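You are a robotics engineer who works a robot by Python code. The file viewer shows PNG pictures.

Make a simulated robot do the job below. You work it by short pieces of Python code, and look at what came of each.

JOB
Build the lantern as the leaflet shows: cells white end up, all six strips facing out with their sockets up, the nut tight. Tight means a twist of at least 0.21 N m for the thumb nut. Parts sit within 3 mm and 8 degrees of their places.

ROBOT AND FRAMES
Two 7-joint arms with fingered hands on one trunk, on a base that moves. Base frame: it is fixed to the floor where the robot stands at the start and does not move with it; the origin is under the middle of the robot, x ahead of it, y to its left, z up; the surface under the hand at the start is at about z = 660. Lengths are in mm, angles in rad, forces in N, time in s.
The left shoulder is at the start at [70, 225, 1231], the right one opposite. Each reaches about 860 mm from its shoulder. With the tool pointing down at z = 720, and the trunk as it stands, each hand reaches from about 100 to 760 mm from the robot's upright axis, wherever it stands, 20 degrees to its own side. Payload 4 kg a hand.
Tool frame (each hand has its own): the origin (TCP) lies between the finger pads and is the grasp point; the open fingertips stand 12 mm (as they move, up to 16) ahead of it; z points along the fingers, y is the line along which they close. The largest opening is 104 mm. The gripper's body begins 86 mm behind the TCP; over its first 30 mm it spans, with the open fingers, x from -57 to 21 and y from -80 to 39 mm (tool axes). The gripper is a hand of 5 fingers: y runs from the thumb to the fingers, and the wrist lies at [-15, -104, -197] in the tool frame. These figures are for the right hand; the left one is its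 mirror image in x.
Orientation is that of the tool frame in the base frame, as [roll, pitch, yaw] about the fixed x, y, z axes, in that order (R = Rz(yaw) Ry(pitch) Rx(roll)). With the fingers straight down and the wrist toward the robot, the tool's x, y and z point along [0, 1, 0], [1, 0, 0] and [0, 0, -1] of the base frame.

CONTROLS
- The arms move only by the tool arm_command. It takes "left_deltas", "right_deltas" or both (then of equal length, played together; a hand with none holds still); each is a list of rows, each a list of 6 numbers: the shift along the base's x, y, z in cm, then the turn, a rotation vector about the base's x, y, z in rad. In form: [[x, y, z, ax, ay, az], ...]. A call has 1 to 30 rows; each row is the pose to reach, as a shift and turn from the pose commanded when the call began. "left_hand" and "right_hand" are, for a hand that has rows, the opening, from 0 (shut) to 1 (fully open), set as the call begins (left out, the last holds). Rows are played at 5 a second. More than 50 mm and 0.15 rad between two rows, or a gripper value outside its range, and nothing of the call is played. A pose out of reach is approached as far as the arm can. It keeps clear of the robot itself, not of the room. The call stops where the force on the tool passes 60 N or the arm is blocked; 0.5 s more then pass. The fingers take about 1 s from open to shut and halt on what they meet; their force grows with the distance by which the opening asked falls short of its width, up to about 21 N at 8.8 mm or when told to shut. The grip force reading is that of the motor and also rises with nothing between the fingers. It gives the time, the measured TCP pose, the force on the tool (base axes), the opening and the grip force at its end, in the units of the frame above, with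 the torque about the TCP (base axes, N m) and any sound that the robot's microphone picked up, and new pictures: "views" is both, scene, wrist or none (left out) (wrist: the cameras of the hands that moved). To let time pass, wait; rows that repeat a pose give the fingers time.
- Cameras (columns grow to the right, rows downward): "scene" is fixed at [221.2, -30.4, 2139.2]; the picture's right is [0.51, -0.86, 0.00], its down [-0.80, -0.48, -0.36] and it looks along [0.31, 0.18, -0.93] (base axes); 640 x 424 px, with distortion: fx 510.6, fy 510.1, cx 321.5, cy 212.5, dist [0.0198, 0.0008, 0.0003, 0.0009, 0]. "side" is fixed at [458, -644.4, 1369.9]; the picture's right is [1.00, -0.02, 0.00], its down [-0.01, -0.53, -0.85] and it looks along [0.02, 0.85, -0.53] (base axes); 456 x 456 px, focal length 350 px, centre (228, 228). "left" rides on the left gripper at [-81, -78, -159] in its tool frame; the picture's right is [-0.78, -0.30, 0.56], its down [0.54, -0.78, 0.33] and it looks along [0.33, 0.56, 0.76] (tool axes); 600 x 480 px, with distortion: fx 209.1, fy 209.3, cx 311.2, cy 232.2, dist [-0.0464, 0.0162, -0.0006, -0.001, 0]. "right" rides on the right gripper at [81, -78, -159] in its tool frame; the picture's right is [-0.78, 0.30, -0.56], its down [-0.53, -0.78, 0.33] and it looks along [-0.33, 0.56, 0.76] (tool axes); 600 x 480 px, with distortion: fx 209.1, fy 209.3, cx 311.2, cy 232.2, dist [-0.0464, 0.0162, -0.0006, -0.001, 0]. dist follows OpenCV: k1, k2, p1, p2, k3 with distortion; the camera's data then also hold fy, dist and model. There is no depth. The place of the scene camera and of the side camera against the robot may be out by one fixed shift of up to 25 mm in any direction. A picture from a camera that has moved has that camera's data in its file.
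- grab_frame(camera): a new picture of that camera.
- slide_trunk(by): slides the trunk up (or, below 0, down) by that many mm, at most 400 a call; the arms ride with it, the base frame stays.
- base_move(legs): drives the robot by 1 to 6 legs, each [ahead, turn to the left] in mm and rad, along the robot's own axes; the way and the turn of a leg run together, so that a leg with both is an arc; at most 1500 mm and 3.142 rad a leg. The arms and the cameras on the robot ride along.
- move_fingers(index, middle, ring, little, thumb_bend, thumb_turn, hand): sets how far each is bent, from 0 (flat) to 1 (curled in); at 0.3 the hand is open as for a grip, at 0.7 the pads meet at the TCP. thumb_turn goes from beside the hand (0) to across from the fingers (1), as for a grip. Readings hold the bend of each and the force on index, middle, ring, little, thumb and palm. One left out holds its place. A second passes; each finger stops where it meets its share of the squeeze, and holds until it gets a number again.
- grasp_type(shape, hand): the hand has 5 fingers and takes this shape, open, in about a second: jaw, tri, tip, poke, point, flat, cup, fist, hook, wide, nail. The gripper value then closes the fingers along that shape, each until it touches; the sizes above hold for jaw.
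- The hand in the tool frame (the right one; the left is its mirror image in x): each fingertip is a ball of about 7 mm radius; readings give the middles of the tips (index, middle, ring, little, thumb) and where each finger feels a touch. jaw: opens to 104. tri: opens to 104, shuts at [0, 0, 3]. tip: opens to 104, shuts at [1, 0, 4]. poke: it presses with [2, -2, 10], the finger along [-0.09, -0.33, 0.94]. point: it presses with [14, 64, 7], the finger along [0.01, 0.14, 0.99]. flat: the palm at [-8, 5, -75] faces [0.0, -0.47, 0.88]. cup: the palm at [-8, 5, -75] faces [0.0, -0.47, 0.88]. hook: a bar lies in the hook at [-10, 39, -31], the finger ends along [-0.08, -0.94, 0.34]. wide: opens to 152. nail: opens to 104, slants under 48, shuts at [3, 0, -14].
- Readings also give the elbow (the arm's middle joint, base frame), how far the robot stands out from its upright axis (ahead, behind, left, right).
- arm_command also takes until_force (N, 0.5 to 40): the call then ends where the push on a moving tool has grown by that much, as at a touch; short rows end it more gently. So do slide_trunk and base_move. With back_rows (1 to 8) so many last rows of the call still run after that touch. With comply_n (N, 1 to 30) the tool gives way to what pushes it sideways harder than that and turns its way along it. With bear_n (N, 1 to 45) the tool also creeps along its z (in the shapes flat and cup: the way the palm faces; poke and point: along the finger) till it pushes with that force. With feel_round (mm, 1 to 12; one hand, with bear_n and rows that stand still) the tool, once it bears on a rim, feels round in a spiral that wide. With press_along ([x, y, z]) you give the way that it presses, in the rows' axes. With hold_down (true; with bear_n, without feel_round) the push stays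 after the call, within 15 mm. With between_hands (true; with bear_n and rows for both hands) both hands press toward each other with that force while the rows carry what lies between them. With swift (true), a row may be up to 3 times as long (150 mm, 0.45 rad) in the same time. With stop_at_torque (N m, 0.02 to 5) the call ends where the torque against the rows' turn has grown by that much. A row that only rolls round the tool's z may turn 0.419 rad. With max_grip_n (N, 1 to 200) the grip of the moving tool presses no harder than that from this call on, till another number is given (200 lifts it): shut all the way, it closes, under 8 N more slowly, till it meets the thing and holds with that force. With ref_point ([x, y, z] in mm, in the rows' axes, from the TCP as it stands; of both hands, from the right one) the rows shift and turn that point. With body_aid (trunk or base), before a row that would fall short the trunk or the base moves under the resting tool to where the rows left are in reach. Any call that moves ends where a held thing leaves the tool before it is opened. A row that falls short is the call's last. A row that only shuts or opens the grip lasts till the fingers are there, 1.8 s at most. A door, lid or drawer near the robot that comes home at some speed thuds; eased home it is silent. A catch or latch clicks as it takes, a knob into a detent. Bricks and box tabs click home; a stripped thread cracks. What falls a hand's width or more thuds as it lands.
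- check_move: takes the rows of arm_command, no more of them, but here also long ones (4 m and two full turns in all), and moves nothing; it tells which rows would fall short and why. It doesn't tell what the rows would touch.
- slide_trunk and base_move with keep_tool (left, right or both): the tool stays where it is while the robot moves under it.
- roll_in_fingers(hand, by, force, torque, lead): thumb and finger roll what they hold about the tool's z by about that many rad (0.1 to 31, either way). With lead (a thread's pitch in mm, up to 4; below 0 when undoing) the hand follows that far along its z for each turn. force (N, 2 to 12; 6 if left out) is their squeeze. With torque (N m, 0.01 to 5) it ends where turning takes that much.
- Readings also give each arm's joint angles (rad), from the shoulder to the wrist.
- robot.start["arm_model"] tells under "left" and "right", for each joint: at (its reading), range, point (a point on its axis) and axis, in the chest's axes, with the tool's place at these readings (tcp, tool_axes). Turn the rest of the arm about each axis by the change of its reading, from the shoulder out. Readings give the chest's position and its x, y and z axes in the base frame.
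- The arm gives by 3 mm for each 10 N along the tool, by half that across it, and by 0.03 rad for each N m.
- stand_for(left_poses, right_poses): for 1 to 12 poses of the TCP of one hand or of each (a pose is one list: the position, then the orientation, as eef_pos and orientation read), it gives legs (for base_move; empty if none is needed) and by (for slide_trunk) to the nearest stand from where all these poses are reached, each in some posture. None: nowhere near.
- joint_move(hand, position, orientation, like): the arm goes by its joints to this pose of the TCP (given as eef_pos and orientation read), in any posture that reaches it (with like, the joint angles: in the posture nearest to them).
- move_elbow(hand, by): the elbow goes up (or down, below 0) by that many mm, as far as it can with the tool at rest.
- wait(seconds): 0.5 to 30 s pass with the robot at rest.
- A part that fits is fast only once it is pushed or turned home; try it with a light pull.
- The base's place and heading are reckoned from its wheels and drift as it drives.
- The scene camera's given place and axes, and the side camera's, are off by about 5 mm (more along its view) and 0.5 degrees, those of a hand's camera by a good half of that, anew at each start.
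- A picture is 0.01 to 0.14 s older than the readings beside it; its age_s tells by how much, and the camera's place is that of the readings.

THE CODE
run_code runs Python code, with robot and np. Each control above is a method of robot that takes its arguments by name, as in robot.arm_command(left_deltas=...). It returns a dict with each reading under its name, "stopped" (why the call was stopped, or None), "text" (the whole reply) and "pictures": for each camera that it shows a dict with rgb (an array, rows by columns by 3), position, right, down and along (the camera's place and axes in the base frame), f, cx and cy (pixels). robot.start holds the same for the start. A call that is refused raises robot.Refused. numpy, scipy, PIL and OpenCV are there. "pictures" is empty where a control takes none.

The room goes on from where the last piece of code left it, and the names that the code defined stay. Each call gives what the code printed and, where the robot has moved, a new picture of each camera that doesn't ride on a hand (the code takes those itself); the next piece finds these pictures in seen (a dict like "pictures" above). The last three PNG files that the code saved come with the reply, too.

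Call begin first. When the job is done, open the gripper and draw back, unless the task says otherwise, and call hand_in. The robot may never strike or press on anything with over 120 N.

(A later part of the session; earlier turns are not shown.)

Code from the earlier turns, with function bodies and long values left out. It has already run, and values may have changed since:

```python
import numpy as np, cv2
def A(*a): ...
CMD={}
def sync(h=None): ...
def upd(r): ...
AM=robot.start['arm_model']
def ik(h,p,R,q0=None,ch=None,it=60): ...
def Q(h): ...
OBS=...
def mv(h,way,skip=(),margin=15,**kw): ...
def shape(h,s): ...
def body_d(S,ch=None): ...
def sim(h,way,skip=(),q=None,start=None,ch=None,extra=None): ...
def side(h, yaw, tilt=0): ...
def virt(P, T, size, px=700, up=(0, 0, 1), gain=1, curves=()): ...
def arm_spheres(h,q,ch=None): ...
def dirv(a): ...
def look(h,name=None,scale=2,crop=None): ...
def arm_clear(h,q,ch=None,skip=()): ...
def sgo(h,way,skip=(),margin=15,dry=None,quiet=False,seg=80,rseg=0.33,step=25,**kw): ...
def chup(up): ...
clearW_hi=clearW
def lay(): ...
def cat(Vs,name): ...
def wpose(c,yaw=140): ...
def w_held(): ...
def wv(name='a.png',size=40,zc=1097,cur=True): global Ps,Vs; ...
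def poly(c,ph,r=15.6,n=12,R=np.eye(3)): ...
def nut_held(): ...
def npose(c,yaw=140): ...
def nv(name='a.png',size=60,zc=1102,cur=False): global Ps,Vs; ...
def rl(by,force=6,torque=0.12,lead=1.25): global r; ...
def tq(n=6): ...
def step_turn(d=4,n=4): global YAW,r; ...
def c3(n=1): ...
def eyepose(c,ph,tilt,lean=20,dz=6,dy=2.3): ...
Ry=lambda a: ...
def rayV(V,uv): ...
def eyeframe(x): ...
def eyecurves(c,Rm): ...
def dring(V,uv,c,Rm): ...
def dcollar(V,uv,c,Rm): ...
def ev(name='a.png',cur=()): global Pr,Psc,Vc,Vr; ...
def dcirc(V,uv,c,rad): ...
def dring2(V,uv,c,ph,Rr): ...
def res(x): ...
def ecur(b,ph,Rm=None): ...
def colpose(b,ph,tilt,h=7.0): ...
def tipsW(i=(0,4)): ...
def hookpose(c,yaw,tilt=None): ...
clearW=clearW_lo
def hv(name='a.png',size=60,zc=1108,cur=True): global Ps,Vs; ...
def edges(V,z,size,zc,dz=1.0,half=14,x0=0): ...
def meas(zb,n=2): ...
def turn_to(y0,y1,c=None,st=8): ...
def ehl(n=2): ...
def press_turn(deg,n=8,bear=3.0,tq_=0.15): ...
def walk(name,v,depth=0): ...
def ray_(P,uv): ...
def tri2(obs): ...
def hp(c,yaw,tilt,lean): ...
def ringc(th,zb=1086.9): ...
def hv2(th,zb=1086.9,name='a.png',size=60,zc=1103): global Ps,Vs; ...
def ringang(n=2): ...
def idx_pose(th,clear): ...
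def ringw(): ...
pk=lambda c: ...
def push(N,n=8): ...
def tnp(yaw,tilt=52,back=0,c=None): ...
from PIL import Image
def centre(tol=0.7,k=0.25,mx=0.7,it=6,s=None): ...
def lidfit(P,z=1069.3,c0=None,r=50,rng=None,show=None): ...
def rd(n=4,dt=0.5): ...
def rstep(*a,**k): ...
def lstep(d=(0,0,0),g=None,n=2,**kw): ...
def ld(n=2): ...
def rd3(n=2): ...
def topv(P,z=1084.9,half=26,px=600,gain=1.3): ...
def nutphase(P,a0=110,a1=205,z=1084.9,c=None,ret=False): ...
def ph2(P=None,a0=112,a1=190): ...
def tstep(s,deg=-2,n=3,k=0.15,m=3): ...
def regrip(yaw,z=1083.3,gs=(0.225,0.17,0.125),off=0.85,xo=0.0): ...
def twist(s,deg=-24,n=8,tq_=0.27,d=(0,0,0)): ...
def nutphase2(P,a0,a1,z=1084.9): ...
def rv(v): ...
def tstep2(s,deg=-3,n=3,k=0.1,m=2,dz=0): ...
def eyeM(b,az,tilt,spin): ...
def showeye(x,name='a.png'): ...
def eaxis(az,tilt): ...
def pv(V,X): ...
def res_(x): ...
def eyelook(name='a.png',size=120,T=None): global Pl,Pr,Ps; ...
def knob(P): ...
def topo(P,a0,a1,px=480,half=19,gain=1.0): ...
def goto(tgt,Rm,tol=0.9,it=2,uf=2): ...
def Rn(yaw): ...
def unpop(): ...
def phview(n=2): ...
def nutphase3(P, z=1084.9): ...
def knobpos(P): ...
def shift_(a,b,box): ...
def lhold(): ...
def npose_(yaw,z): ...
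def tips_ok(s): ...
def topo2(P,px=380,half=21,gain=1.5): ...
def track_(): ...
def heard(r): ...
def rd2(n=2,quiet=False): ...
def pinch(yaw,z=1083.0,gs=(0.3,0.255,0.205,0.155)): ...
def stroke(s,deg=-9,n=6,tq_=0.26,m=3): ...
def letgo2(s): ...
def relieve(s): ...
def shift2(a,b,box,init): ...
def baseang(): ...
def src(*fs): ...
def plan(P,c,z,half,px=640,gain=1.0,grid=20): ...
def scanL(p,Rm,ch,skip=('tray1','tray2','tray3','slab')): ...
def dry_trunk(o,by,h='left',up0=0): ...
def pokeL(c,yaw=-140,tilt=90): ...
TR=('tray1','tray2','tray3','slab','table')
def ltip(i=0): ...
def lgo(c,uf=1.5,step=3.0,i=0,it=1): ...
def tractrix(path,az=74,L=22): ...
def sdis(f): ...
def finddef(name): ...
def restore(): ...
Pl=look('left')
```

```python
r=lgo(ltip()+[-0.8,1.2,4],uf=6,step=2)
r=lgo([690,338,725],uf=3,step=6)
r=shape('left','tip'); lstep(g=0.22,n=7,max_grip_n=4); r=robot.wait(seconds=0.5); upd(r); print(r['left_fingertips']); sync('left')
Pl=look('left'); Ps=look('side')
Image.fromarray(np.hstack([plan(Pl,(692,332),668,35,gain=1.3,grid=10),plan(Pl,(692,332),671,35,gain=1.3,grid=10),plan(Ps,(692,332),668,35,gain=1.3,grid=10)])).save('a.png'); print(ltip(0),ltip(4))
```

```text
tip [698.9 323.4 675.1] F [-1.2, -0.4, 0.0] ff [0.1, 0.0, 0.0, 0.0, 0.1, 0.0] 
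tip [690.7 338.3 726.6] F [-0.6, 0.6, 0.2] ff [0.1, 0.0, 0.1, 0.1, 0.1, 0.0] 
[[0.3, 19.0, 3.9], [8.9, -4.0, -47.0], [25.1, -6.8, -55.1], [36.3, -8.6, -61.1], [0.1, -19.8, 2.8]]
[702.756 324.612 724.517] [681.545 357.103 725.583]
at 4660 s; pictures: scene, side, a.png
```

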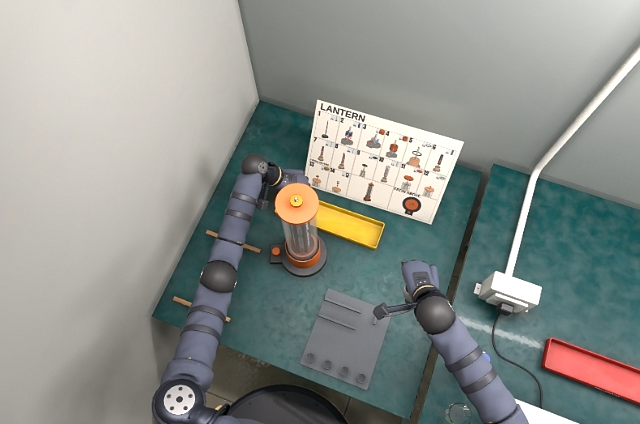

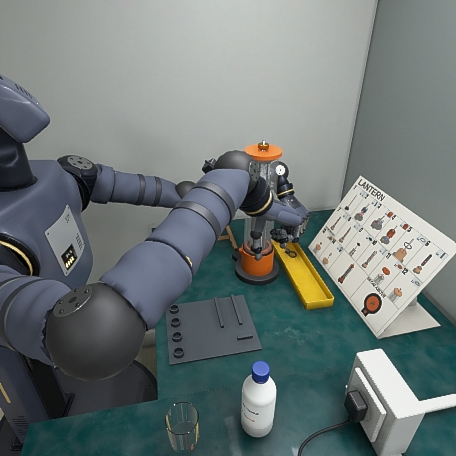

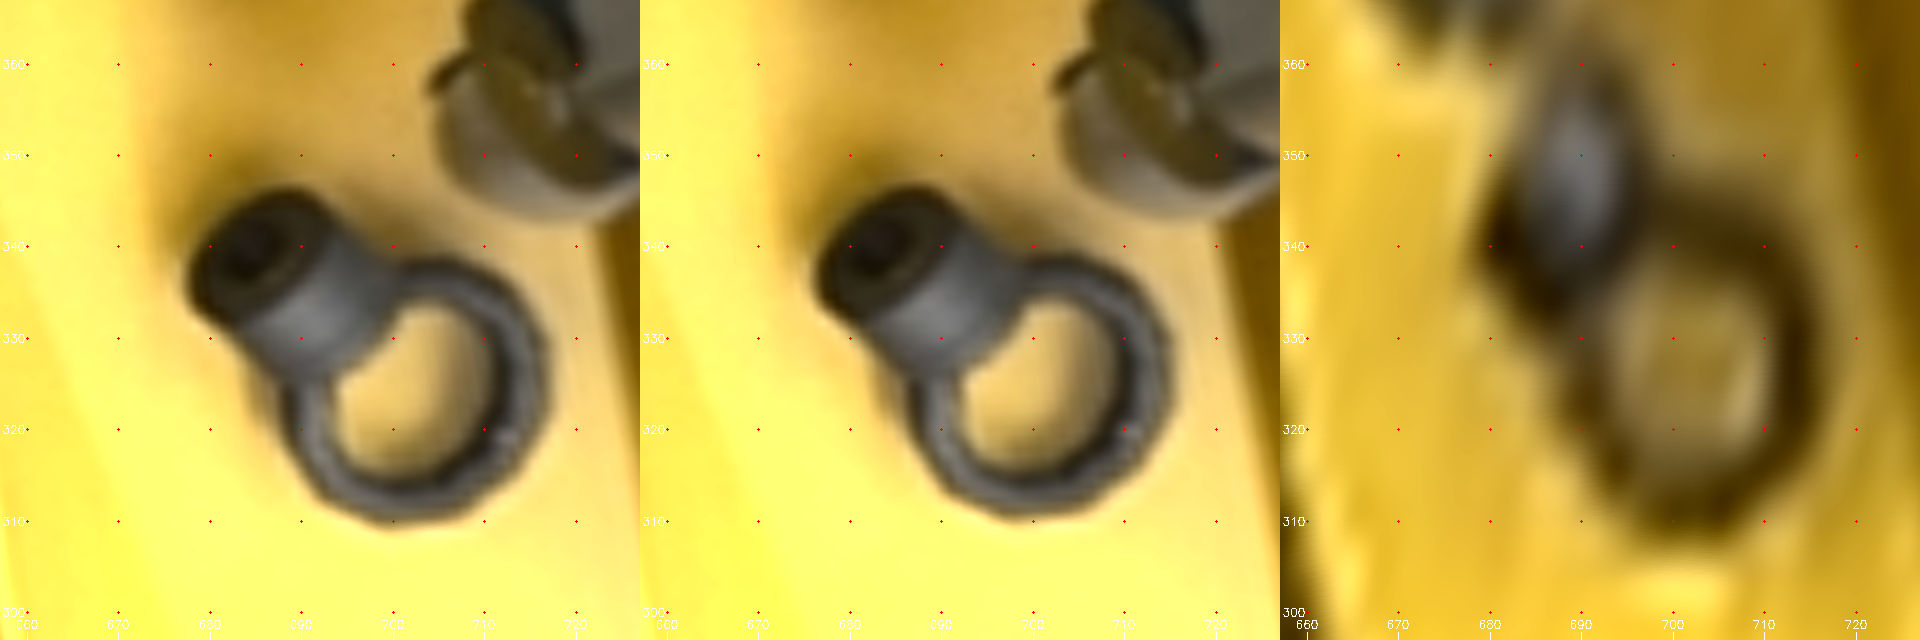

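```python
EB=A([683.7,340.3]); EU=dirv(-41)[:2]
def lpinch(c,yaw,tilt=90):
    Rm=side('left',yaw,tilt); return A(c)-Rm@A([0.2,-0.4,3.4]),Rm
def lmid(): return (ltip(0)+ltip(4))/2
cm_=EB+7.5*EU
lstep(g=0.2,n=7)
w=[lpinch([*cm_,715],-135)]
print(sim('left',w+[lpinch([*cm_,690],-135)],TR))
mv('left',w,skip=TR,margin=5,step=10)
def lgom(c,**k):
    return lgo(A(c)+ltip(0)-lmid(),**k)
r=lgom([*cm_,690],uf=2.5,step=4); print(ltip(0),ltip(4))
Pl=look('left'); Ps=look('side')
cat([virt(Pl,A([*cm_,678]),80,px=640,gain=1.4),virt(Ps,A([*cm_,690]),130,px=640,gain=1.2)],'a.png')
```

```text
((12.2, 'lid'), 0.0001, array([ 0.947,  0.407, -0.105,  0.847,  0.86 , -1.429, -0.956]))
L t=4662 p [687.3, 336.0, 719.6] F [-0.2, 0.1, 0.3] T [0.01, 0.02, 0.02] gap 21.6 grip 0.1 ff [0.1, 0.1, 0.0, 0.0, 0.0, 0.1]  
tip [702.8 324.  689.6] F [-0.2, -0.9, 0.4] ff [0.1, 0.0, 0.0, 0.0, 0.0, 0.1] 
[702.782 324.014 689.596] [677.147 349.856 689.558]
at 4664 s; pictures: scene, side, a.png
```

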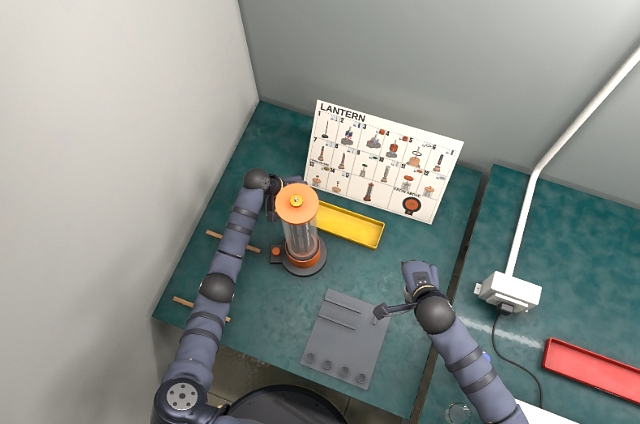

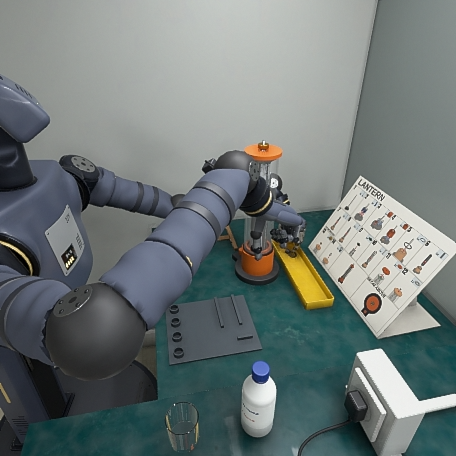

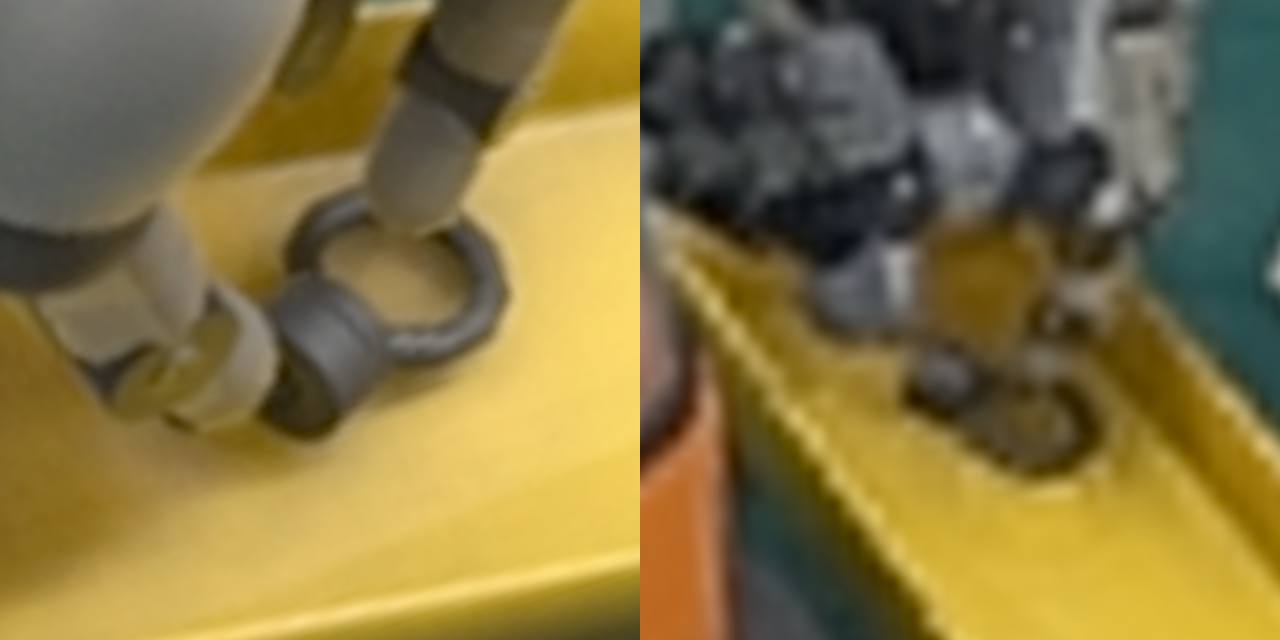

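```python
cm2=cm_+A([-0.6,-0.6])
r=lgom([*cm2,680],uf=2.5,step=3)
r=lgom([*cm2,671.6],uf=2.0,step=1.5); print(ltip(0),ltip(4))
Pl=look('left'); V1=virt(Pl,A([*cm_,675]),70,px=640,gain=1.4)
F,r=ld(1)
if abs(F[2])<1.5:
    lstep(g=0.15,n=6,max_grip_n=4); F,r=ld(1)
    lstep(g=0.1,n=6); F,r=ld(2); print(ltip(0),ltip(4),r.get('left_touch'))
Pl=look('left')
cat([V1,virt(Pl,A([*cm_,675]),70,px=640,gain=1.4)],'a.png')
```

```text
tip [701.7 321.2 680.4] F [-0.2, -0.1, -0.4] ff [0.0, 0.0, 0.0, 0.0, 0.0, 0.1] 
tip [701.6 321.1 672.3] F [-0.7, 0.1, 1.1] ff [0.6, 0.1, 0.0, 0.0, 0.3, 0.0] stopped in row 7 (left hand): the force on the tool changed by as much as was asked; the commanded pose now lies on the row's line, as far along as the tool got
[701.564 321.083 672.259] [676.506 347.218 673.356]
L F [0.1 0.2 0.6] T [-0.02 -0.02  0.01] gap 20.8 grip 0.1 ff [0.7, 0.1, 0.0, 0.1, 0.3, 0.0] p [689.6, 334.0, 676.4] tips [[-0.7, 17.5, 4.4], [8.9, -4.0, -47.0], [0.0, -18.7, 3.3]]
L F [ 0.  -0.   0.8] T [ 0.05  0.   -0.01] gap 14.6 grip 2.2 ff [1.2, 0.0, 0.1, 0.1, 1.6, 0.0] p [689.5, 334.2, 676.4] tips [[0.0, 13.8, 4.6], [8.3, -3.8, -49.5], [0.4, -14.1, 3.0]]
L F [-0.4  0.   0.6] T [ 0.01  0.   -0.02] gap 15.0 grip 4.1 ff [3.7, 0.1, 0.0, 0.0, 3.2, 0.0] p [689.6, 334.2, 676.2] tips [[-1.4, 13.3, 4.2], [8.3, -4.2, -54.8], [-0.3, -13.0, 2.2]]
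[698.102 323.737 672.347] [680.314 343.141 674.345] [[-2.2, 8.3, 5.7], None, None, None, [-0.8, -7.4, 2.9]]
at 4673 s; pictures: scene, side, a.png
```

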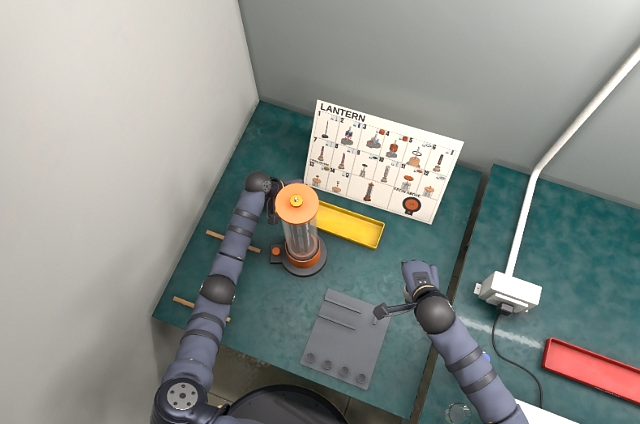

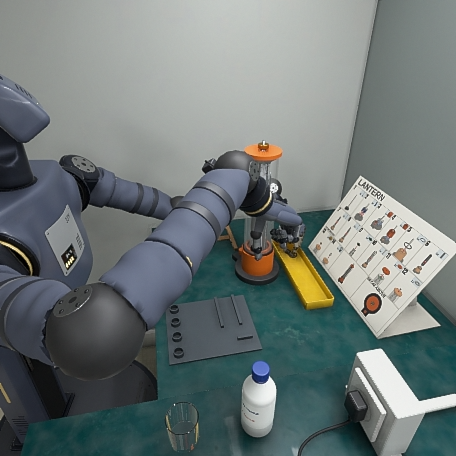

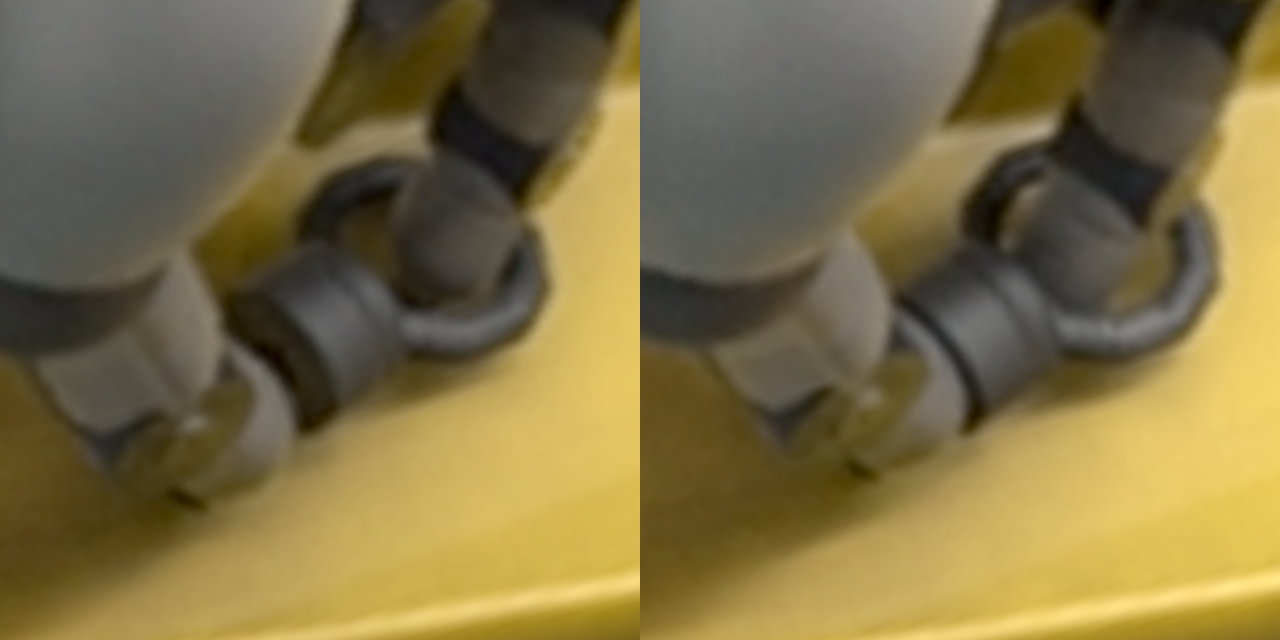

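```python
r=lgo(ltip()+[0,0,14],uf=4,step=2); F,r=ld(2); print(r.get('left_touch'))
Pl=look('left'); Ps=look('side'); c_=lmid()
cat([virt(Pl,c_,70,px=640,gain=1.4),virt(Ps,c_,110,px=640,gain=1.2)],'a.png')
```

```text
tip [697.8 323.6 686.7] F [-1.0, 0.7, -1.0] ff [3.0, 0.1, 0.1, 0.1, 3.0, 0.0] 
L F [ 0.1 -0.2  0.1] T [ 0.   -0.02  0.  ] gap 14.3 grip 4.0 ff [3.0, 0.0, 0.1, 0.1, 3.0, 0.1] p [690.2, 333.9, 690.1] tips [[-1.4, 13.3, 4.2], [8.3, -4.2, -54.8], [-1.8, -13.8, 3.2]]
[[-2.3, 8.0, 4.0], None, None, None, [-2.1, -8.6, 4.0]]
at 4676 s; pictures: scene, side, a.png
```

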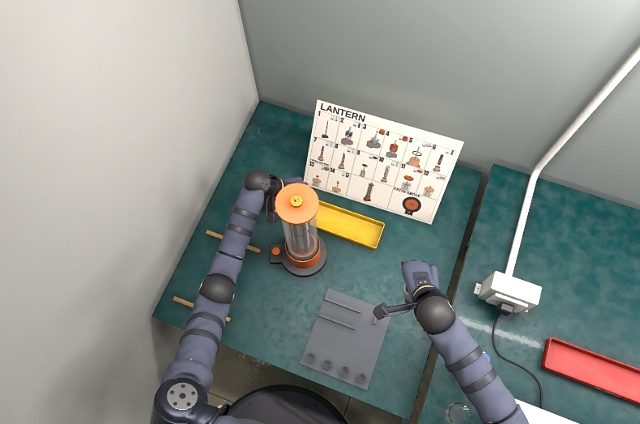

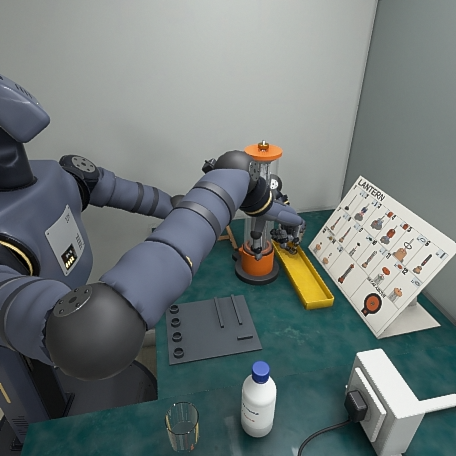

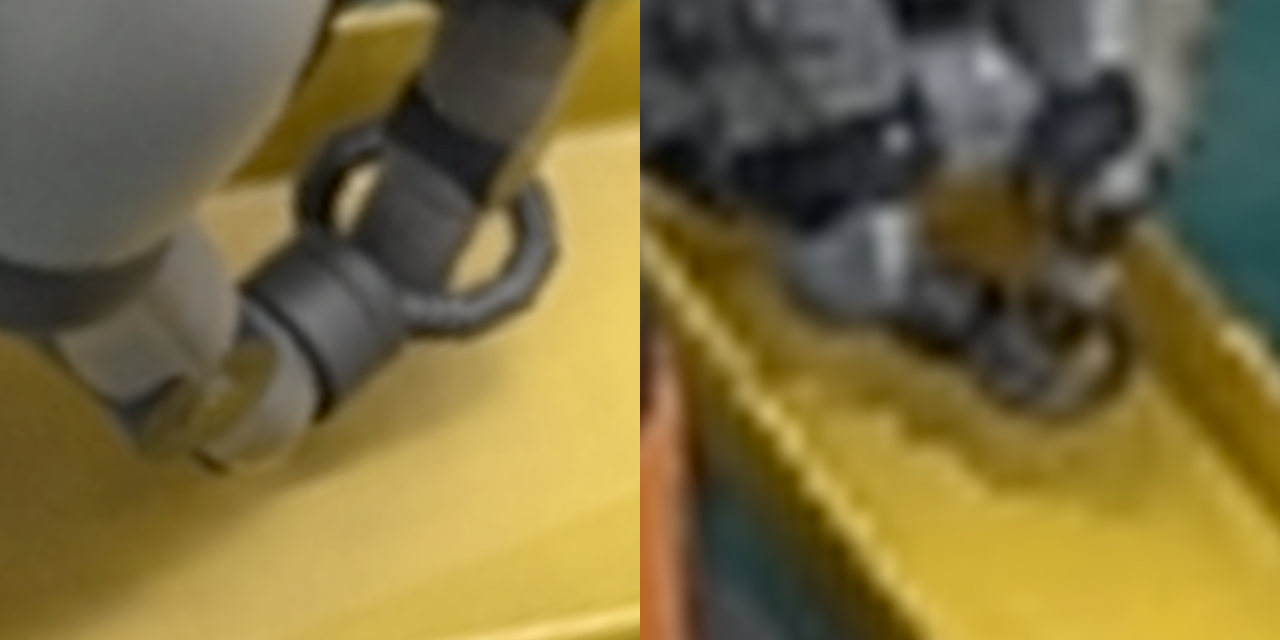

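```python
seedsR=[Q('right')]+[np.array(q) for q in ([0.6,0.5,-0.5,1.2,0.5,-0.8,0.3],[0.8,0.3,-1.0,1.2,1.5,-1.0,0.0],[0.5,0.2,0,1.5,0,-1.0,0.5],[0.5,0.6,0.3,1.2,-0.5,-0.6,-0.8],[0.9,0.2,-0.8,1.0,1.0,-1.2,1.5],[0.9,0.2,-0.8,1.0,1.5,-1.2,-1.5])]
def scanR(p,Rm,ch):
    best=None; lo,hi=np.array(AM['right']['range']).T
    for q0 in seedsR:
        q,e=ik('right',p,Rm,q0,ch,it=40)
        if e>2e-3: continue
        S=arm_spheres('right',q,ch)[0]; c=clearW(S[-15:],()); ch_=clearW_hi(S[:-15],('table','mat')); m=np.minimum(q-lo,hi-q); m[1]+=0.15; m[3]+=0.1
        sc=min(c[0],body_d(S,ch),m.min()*150)
        if best is None or sc>best[0]: best=(round(sc),(round(c[0]),c[1]),(round(ch_[0]),ch_[1]),round(body_d(S,ch)),round(m.min(),2),q.round(1).tolist())
    return best
def rcol(c,yaw,tilt):
    Rm=side('right',yaw,tilt); return A(c)-Rm@A([0.2,-0.4,3.4]),Rm
for c in ([420,215,670],):
  for yaw in (110,130):
    for T in (50,90,135):
        print(c,yaw,T,scanR(*rcol(c,yaw,T),chup(150)))
print(OBS['mat'])
```

```text
[420, 215, 670] 110 50 (35, (35, 'mat'), (18, 'base'), 149, np.float64(0.65), [0.8, 0.1, -1.7, 1.3, 0.2, -0.5, 1.8])
[420, 215, 670] 110 90 (52, (96, 'mat'), (25, 'base'), 104, np.float64(0.35), [0.8, -0.2, -1.6, 1.2, 0.2, -1.2, 1.3])
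[420, 215, 670] 110 135 None
[420, 215, 670] 130 50 (35, (35, 'mat'), (18, 'base'), 187, np.float64(0.34), [1.2, -0.1, -2.2, 1.1, 1.3, 0.0, 1.1])
[420, 215, 670] 130 90 (65, (89, 'mat'), (33, 'base'), 112, np.float64(0.43), [0.8, -0.1, -1.6, 1.3, 0.3, -1.0, 0.9])
[420, 215, 670] 130 135 None
((430, 10), 110, 690)
at 4676 s; pictures: none, as the robot has not moved
```

```python
for c in ([590,50,670],[600,-20,670]):
  for yaw in (60,85,110):
    for T in (50,130):
        print(c,yaw,T,scanR(*rcol(c,yaw,T),chup(100)))
Pc=look('scene')
Image.fromarray(plan(Pc,(520,80),662,280,px=900,grid=40,gain=1.1)).save('a.png')
```

```text
[590, 50, 670] 60 50 (35, (35, 'mat'), (72, 'tray3'), 46, np.float64(0.57), [0.3, 0.0, -0.7, 1.5, -0.3, -0.9, 1.6])
[590, 50, 670] 60 130 None
[590, 50, 670] 85 50 (35, (35, 'mat'), (54, 'tray3'), 54, np.float64(0.57), [0.3, 0.0, -0.5, 1.4, 0.3, -0.8, 0.8])
[590, 50, 670] 85 130 None
[590, 50, 670] 110 50 (49, (49, 'glass'), (30, 'tray3'), 75, np.float64(0.51), [0.5, -0.0, -0.3, 1.1, 0.8, -1.0, -0.0])
[590, 50, 670] 110 130 (55, (55, 'slab'), (25, 'tray3'), 150, np.float64(0.39), [1.0, -0.2, -1.6, 1.0, 0.1, -1.4, 0.8])
[600, -20, 670] 60 50 (36, (36, 'mat'), (117, 'tray3'), 89, np.float64(0.73), [0.3, 0.2, -0.7, 1.5, -0.1, -0.9, 1.6])
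[600, -20, 670] 60 130 None
[600, -20, 670] 85 50 (28, (51, 'glass'), (103, 'tray3'), 28, np.float64(0.49), [0.3, -0.1, -0.2, 1.4, 0.4, -0.9, 0.4])
[600, -20, 670] 85 130 (25, (25, 'lid'), (57, 'tray3'), 175, np.float64(0.27), [1.3, -0.3, -2.2, 0.8, 0.9, -1.4, 1.2])
[600, -20, 670] 110 50 (19, (19, 'bottle'), (80, 'tray3'), 57, np.float64(0.23), [0.5, -0.3, 0.4, 1.1, 0.4, -1.3, -0.5])
[600, -20, 670] 110 130 (29, (29, 'mat'), (48, 'tray3'), 46, np.float64(0.38), [0.5, -0.2, -0.7, 1.2, -0.6, -1.3, 0.2])
at 4676 s; pictures: a.png
```

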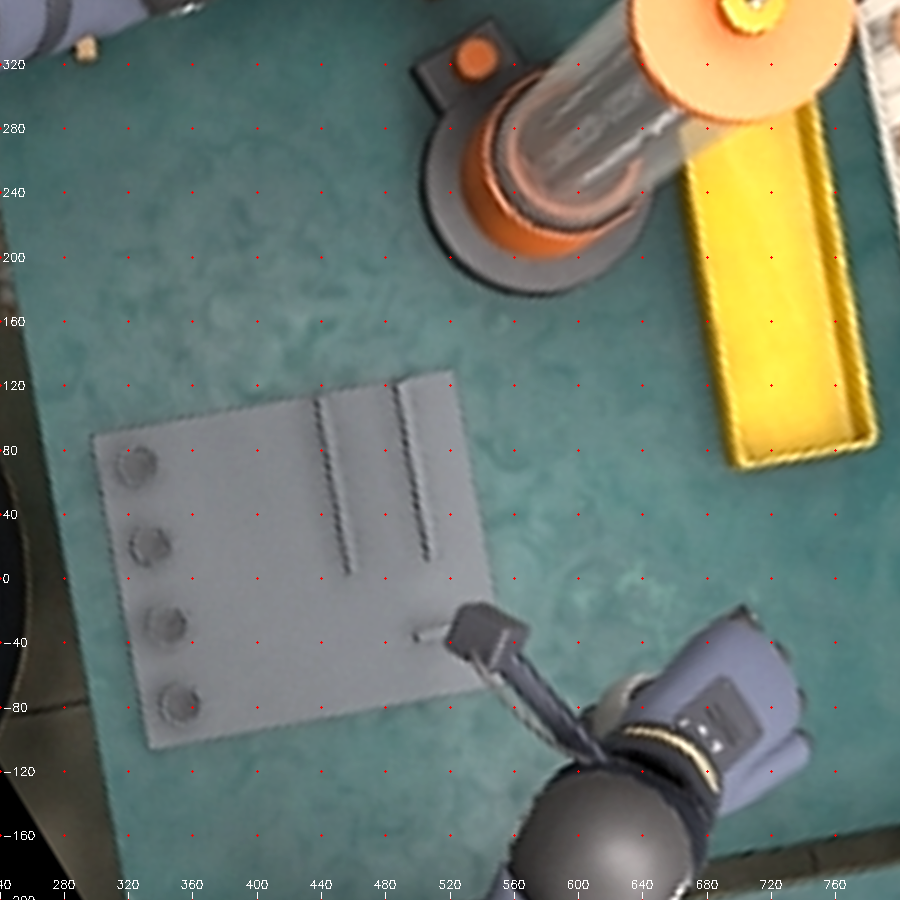

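```python
import inspect, time
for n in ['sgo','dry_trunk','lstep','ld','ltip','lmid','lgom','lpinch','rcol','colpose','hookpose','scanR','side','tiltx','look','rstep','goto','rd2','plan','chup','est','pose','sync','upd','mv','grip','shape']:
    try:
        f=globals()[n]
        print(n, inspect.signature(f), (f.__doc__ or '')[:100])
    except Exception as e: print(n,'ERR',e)
r=robot.wait(seconds=0.5)
print(r['text'][:2500])
```

```text
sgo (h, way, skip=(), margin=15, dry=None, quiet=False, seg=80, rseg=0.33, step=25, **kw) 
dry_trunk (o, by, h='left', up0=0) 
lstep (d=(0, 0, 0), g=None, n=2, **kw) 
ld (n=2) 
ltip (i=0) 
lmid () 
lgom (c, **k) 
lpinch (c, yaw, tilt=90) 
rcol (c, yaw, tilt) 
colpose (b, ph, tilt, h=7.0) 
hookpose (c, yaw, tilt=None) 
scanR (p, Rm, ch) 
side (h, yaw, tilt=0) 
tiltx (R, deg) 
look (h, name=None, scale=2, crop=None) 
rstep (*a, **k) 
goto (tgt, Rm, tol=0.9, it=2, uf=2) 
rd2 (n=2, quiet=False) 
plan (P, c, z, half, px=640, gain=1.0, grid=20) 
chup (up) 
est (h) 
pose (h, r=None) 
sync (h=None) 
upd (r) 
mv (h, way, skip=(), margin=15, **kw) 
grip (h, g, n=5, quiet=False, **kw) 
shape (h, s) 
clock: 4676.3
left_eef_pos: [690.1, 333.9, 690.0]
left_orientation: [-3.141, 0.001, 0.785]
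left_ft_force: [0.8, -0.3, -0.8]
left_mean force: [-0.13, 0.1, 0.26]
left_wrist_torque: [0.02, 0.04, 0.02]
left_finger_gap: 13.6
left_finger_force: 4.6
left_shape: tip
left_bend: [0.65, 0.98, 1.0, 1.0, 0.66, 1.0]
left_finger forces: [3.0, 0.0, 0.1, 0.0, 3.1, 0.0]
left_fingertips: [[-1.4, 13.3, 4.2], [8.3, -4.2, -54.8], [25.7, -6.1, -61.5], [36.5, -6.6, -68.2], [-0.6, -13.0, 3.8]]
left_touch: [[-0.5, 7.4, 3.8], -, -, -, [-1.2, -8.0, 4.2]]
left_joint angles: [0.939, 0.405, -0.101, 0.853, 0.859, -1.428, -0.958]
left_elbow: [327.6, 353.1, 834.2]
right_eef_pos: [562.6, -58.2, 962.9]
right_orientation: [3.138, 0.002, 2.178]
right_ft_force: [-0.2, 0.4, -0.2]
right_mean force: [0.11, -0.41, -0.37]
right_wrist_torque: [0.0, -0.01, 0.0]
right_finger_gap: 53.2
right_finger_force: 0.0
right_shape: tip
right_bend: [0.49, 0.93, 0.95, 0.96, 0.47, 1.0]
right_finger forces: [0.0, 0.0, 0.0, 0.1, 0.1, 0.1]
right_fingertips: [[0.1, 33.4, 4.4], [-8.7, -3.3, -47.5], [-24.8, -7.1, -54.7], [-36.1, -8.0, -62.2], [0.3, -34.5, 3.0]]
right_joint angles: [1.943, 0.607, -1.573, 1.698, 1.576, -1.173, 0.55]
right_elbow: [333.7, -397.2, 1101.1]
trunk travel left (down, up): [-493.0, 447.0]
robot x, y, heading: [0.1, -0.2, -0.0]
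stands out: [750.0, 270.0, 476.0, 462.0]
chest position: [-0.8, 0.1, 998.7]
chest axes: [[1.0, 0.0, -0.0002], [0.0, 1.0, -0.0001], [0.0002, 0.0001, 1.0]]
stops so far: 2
at 4676 s; pictures: scene, side
```

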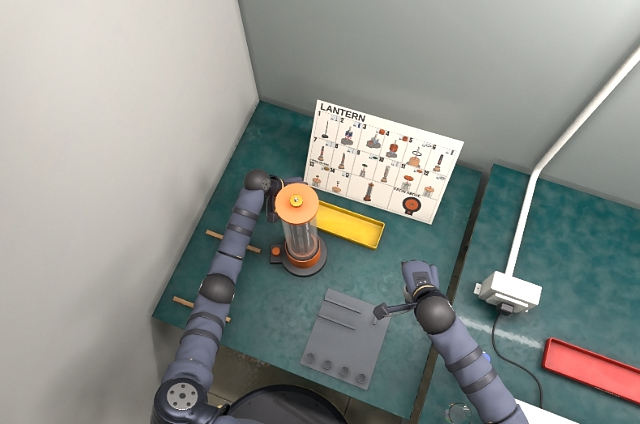

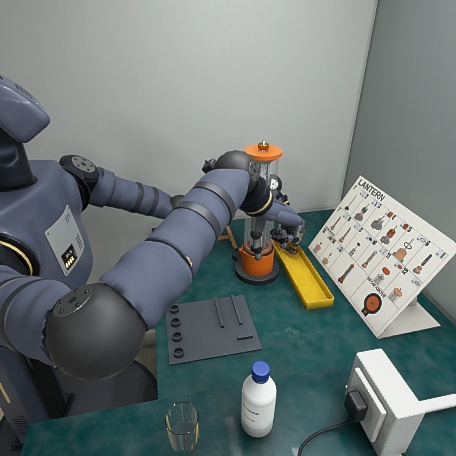

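```python
sync('left'); sync('right')
def SL(x,y,z,yaw,t=90): return (A(x,y,z),side('left',yaw,t))
o=sgo('left',[SL(688,342,712,-135)],skip=TR,dry=(Q('left'),CMD['left'],None),seg=40,rseg=0.15)
o=sgo('left',[SL(678,365,735,-138)],skip=TR,dry=o[:3],seg=40,rseg=0.15)
o=sgo('left',[SL(630,415,750,-130)],skip=TR,dry=o[:3],seg=40,rseg=0.15)
o=sgo('left',[SL(565,425,750,-113)],skip=TR,dry=o[:3],seg=40,rseg=0.15)
o1=o
for up in (60,100,140,190):
    o=dry_trunk(o1,up)
    o=sgo('left',[SL(490,410,750,-100)],dry=o[:3],seg=40,rseg=0.15)
    o=sgo('left',[SL(420,320,750,-85)],dry=o[:3],seg=40,rseg=0.15)
    o=sgo('left',[SL(425,200,750,-80)],dry=o[:3],seg=40,rseg=0.15)
    o=sgo('left',[SL(460,110,750,-70)],dry=o[:3],seg=40,rseg=0.15)
    print()
print(side('left',-135,90).round(2))
```

```text
dry [688. 342. 712.] (19.2, 'lid') 0 elbow moves [] [ 0.97  0.42 -0.1   0.87  0.86 -1.47 -0.94] elbow [329. 358. 844.] arm/body 62 240
dry [678. 365. 735.] (33.5, 'lid') 0 elbow moves [] [ 1.    0.47 -0.09  0.85  0.9  -1.55 -1.01] elbow [329. 372. 857.] arm/body 83 250
dry [630. 415. 750.] (56.6, 'lwall') 0 elbow moves [] [ 0.83  0.58  0.02  1.13  0.93 -1.62 -0.84] elbow [286. 407. 828.] arm/body 60 253
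dry [565. 425. 750.] (45.7, 'slab') 0 elbow moves [] [ 0.53  0.63  0.18  1.57  0.87 -1.63 -0.47] elbow [220. 422. 780.] arm/body 46 238
trunk 60 [ 0.43  0.59  0.19  1.52  0.84 -1.51 -0.54] 0.000 min clear 51 elbow [200. 411. 819.] [ 58. 222.]
dry [490. 410. 750.] (56.8, 'slab') 0 elbow moves [-7] [ 0.18  0.45  0.39  1.91  0.66 -1.61 -0.32] elbow [141. 377. 774.] arm/body 57 178
dry [420. 320. 750.] (57.8, 'slab') 0 elbow moves [] [-0.02  0.25  0.28  2.34  0.32 -1.72  0.04] elbow [ 83. 312. 740.] arm/body 82 116
dry [425. 200. 750.] (41.6, 'lid') 0 elbow moves [] [ 0.04  0.07 -0.15  2.38 -0.13 -1.79  0.27] elbow [102. 244. 730.] arm/body 72 49
dry [460. 110. 750.] (47.8, 'mat') 0 elbow moves [] [ 0.17 -0.13 -0.41  2.16 -0.49 -1.83  0.5 ] elbow [142. 175. 740.] arm/body 54 -6

trunk 100 [ 0.38  0.56  0.19  1.47  0.83 -1.42 -0.59] 0.001 min clear 52 elbow [190. 403. 848.] [ 59. 212.]
dry [490. 410. 750.] (60.6, 'lwall') 0 elbow moves [] [ 0.09  0.5   0.33  1.85  0.7  -1.45 -0.29] elbow [114. 389. 815.] arm/body 64 189
dry [420. 320. 750.] (65.5, 'lid') 0 elbow moves [] [-0.12  0.28  0.24  2.27  0.31 -1.54  0.08] elbow [ 51. 322. 783.] arm/body 119 125
dry [425. 200. 750.] (41.6, 'lid') 0 elbow moves [] [-0.06  0.07 -0.15  2.32 -0.14 -1.63  0.29] elbow [ 70. 246. 769.] arm/body 118 48
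dry [460. 110. 750.] (47.8, 'mat') 0 elbow moves [] [ 0.07 -0.14 -0.38  2.1  -0.51 -1.68  0.52] elbow [112. 171. 775.] arm/body 100 -10

trunk 140 [ 0.35  0.53  0.19  1.4   0.82 -1.33 -0.65] 0.000 min clear 52 elbow [184. 394. 879.] [ 59. 202.]
dry [490. 410. 750.] (60.6, 'lwall') 0 elbow moves [] [ 0.05  0.46  0.32  1.79  0.68 -1.35 -0.35] elbow [103. 378. 848.] arm/body 73 178
dry [420. 320. 750.] (65.5, 'lid') 0 elbow moves [] [-0.17  0.22  0.24  2.2   0.27 -1.41  0.02] elbow [ 33. 301. 819.] arm/body 124 105
dry [425. 200. 750.] (41.6, 'lid') 0 elbow moves [] [-0.14 -0.02 -0.09  2.24 -0.18 -1.46  0.21] elbow [ 42. 217. 809.] arm/body 81 26
dry [460. 110. 750.] (47.8, 'mat') 0 elbow moves [-5] [ 0.02 -0.11 -0.38  2.03 -0.5  -1.56  0.58] elbow [ 93. 181. 812.] arm/body 95 -13

trunk 190 [ 0.33  0.49  0.18  1.29  0.82 -1.22 -0.74] 0.000 min clear 53 elbow [180. 384. 921.] [ 59. 191.]
dry [490. 410. 750.] (60.6, 'lwall') 0 elbow moves [] [ 0.02  0.42  0.3   1.68  0.66 -1.22 -0.42] elbow [ 94. 365. 891.] arm/body 81 166
dry [420. 320. 750.] (65.5, 'lid') 0 elbow moves [] [-0.21  0.14  0.25  2.08  0.24 -1.25 -0.06] elbow [ 19. 277. 866.] arm/body 116 83
dry [425. 200. 750.] (41.2, 'column') 0 elbow moves [] [-0.21 -0.13 -0.02  2.12 -0.21 -1.26  0.12] elbow [ 20. 183. 864.] arm/body 41 -1
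dry [460. 110. 750.] (28.4, 'column') 0 elbow moves [-8] [-0.07 -0.19 -0.3   1.92 -0.55 -1.35  0.55] elbow [ 65. 158. 865.] arm/body 60 -28

[[ 0.71  0.71 -0.  ]
 [ 0.71 -0.71 -0.  ]
 [-0.    0.   -1.  ]]
at 4676 s; pictures: none, as the robot has not moved
```

```python
sgo('left',[SL(688,342,712,-135)],skip=TR,seg=40,rseg=0.15,step=8)
ld(1)
sgo('left',[SL(678,365,735,-138)],skip=TR,seg=40,rseg=0.15,step=10)
ld(1)
sgo('left',[SL(630,415,750,-130)],skip=TR,seg=40,rseg=0.15,step=15)
ld(1)
P=look('left','l.png',scale=2)
```

```text
L t=4677 p [688.1, 342.8, 712.2] F [0.9, 0.3, -0.5] T [0.0, 0.01, 0.02] gap 13.6 grip 3.4 ff [3.1, 0.0, 0.1, 0.1, 3.1, 0.1]  
  q [ 0.962  0.424 -0.098  0.876  0.864 -1.475 -0.941] elbow [329.6, 359.5, 846.1] out [748.0, 270.0, 484.0, 462.0] chest z 998.6 clear (np.float64(7.352683040917327), 'tray1')
L F [0.  0.2 0.1] T [ 0.02 -0.02 -0.01] gap 14.8 grip 4.2 ff [3.2, 0.0, 0.0, 0.0, 3.2, 0.0] p [688.1, 343.0, 711.9] tips [[-1.4, 13.3, 4.2], [8.3, -4.2, -54.8], [-0.6, -13.0, 3.8]]
L t=4679 p [678.0, 365.2, 736.0] F [0.0, 1.0, 0.1] T [-0.01, -0.03, 0.0] gap 14.9 grip 3.9 ff [3.2, 0.1, 0.0, 0.0, 3.2, 0.0]  
  q [ 0.998  0.468 -0.087  0.862  0.902 -1.548 -1.005] elbow [331.6, 376.1, 854.0] out [740.0, 270.0, 511.0, 462.0] chest z 998.7 clear (np.float64(29.469019887842364), 'tray1')
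L F [-0.1 -0.   0.3] T [0.   0.01 0.  ] gap 14.9 grip 3.4 ff [3.2, 0.0, 0.0, 0.0, 3.3, 0.0] p [678.1, 365.0, 736.0] tips [[-1.4, 13.3, 4.2], [8.3, -4.2, -54.8], [-1.3, -13.1, 1.8]]
L t=4682 p [629.6, 414.9, 750.2] F [0.4, 0.4, 0.4] T [0.01, 0.02, 0.01] gap 14.9 grip 4.5 ff [3.2, 0.0, 0.0, 0.0, 3.3, 0.1]  
  q [ 0.829  0.583  0.021  1.141  0.934 -1.621 -0.84 ] elbow [287.2, 406.9, 825.1] out [687.0, 270.0, 549.0, 462.0] chest z 998.7 clear (np.float64(49.187114127234246), 'tray1')
L F [ 0.4 -0.4  0.2] T [ 0.01 -0.02 -0.02] gap 14.9 grip 4.3 ff [3.2, 0.0, 0.1, 0.0, 3.3, 0.1] p [629.8, 414.1, 750.8] tips [[-1.4, 13.3, 4.2], [8.3, -4.2, -54.8], [-1.3, -13.1, 1.8]]
at 4682 s; pictures: scene, side, l.png
```

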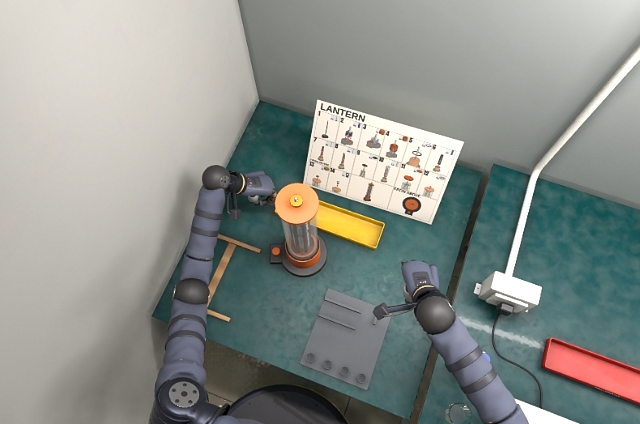

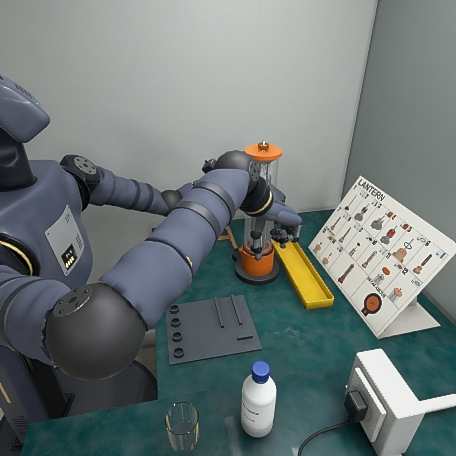

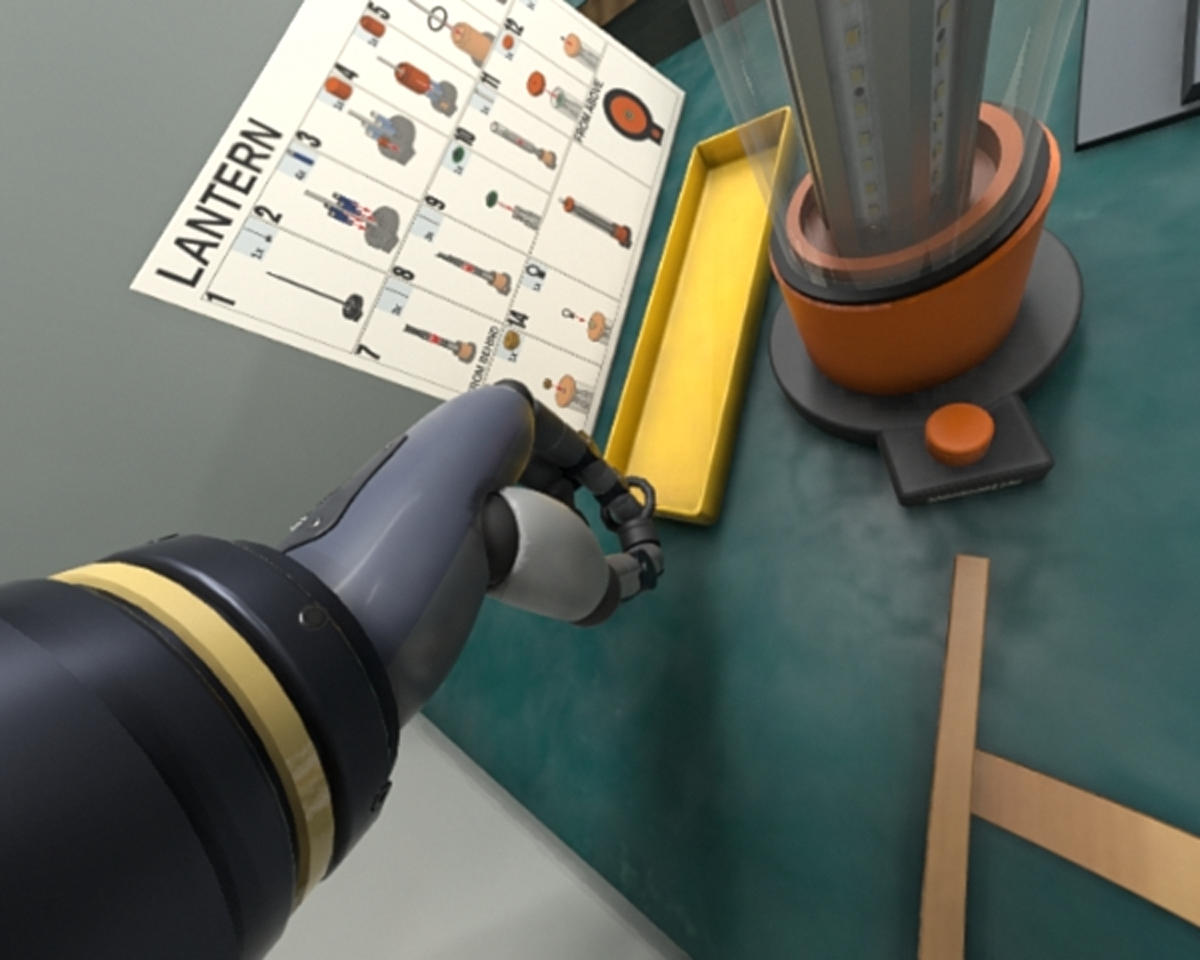

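```python
sgo('left',[SL(565,425,750,-113)],skip=TR,seg=40,rseg=0.15,step=15)
r=upd(robot.slide_trunk(by=100,keep_tool='left')); print(r['stopped'],r['chest position'],r['left_elbow']); sync('left'); sync('right')
ld(1)
sgo('left',[SL(490,410,750,-100)],seg=40,rseg=0.15,step=15)
sgo('left',[SL(420,320,750,-85)],seg=40,rseg=0.15,step=15)
ld(1)
P=look('left','l.png',scale=2)
```

```text
L t=4684 p [563.9, 425.5, 751.4] F [0.3, 0.8, -0.7] T [0.03, -0.01, 0.0] gap 14.0 grip 4.2 ff [2.9, 0.0, 0.0, 0.0, 3.0, 0.1]  
  q [ 0.525  0.628  0.187  1.573  0.871 -1.639 -0.468] elbow [217.7, 421.4, 780.2] out [615.0, 270.0, 530.0, 462.0] chest z 998.7 clear (np.float64(45.440992156650736), 'slab')
None [0.7, -0.1, 1095.8] [191.3, 402.0, 844.1]
L F [ 0.4  0.3 -0.1] T [-0.01 -0.01 -0.03] gap 13.2 grip 4.1 ff [3.0, 0.1, 0.0, 0.0, 3.0, 0.0] p [566.0, 424.3, 751.3] tips [[0.1, 14.0, 3.6], [8.3, -4.2, -54.8], [-0.3, -13.7, 2.6]]
L t=4689 p [490.8, 408.9, 752.4] F [0.1, -0.3, -1.2] T [0.02, -0.01, 0.0] gap 11.9 grip 4.0 ff [3.5, 0.1, 0.0, 0.0, 3.6, 0.0]  
  q [ 0.093  0.503  0.335  1.866  0.709 -1.461 -0.293] elbow [115.8, 392.2, 812.6] out [615.0, 270.0, 489.0, 462.0] chest z 1095.8 clear (np.float64(63.85095418427349), 'lwall')
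L t=4692 p [420.8, 320.3, 752.7] F [-0.8, -0.5, 0.2] T [0.02, 0.0, -0.03] gap 13.1 grip 4.4 ff [3.5, 0.0, 0.1, 0.1, 3.8, 0.0]  
  q [-0.115  0.279  0.243  2.281  0.318 -1.555  0.073] elbow [53.4, 319.9, 781.9] out [615.0, 270.0, 385.0, 462.0] chest z 1097.9 clear (np.float64(66.62150268459077), 'lid')
L F [-0.2  0.  -0.2] T [-0.01 -0.01  0.  ] gap 13.1 grip 3.9 ff [3.5, 0.1, 0.1, 0.0, 3.8, 0.0] p [420.9, 320.7, 752.8] tips [[-0.5, 12.8, 3.7], [8.2, -2.6, -55.1], [-0.3, -14.4, 3.2]]
at 4692 s; pictures: scene, side, l.png
```

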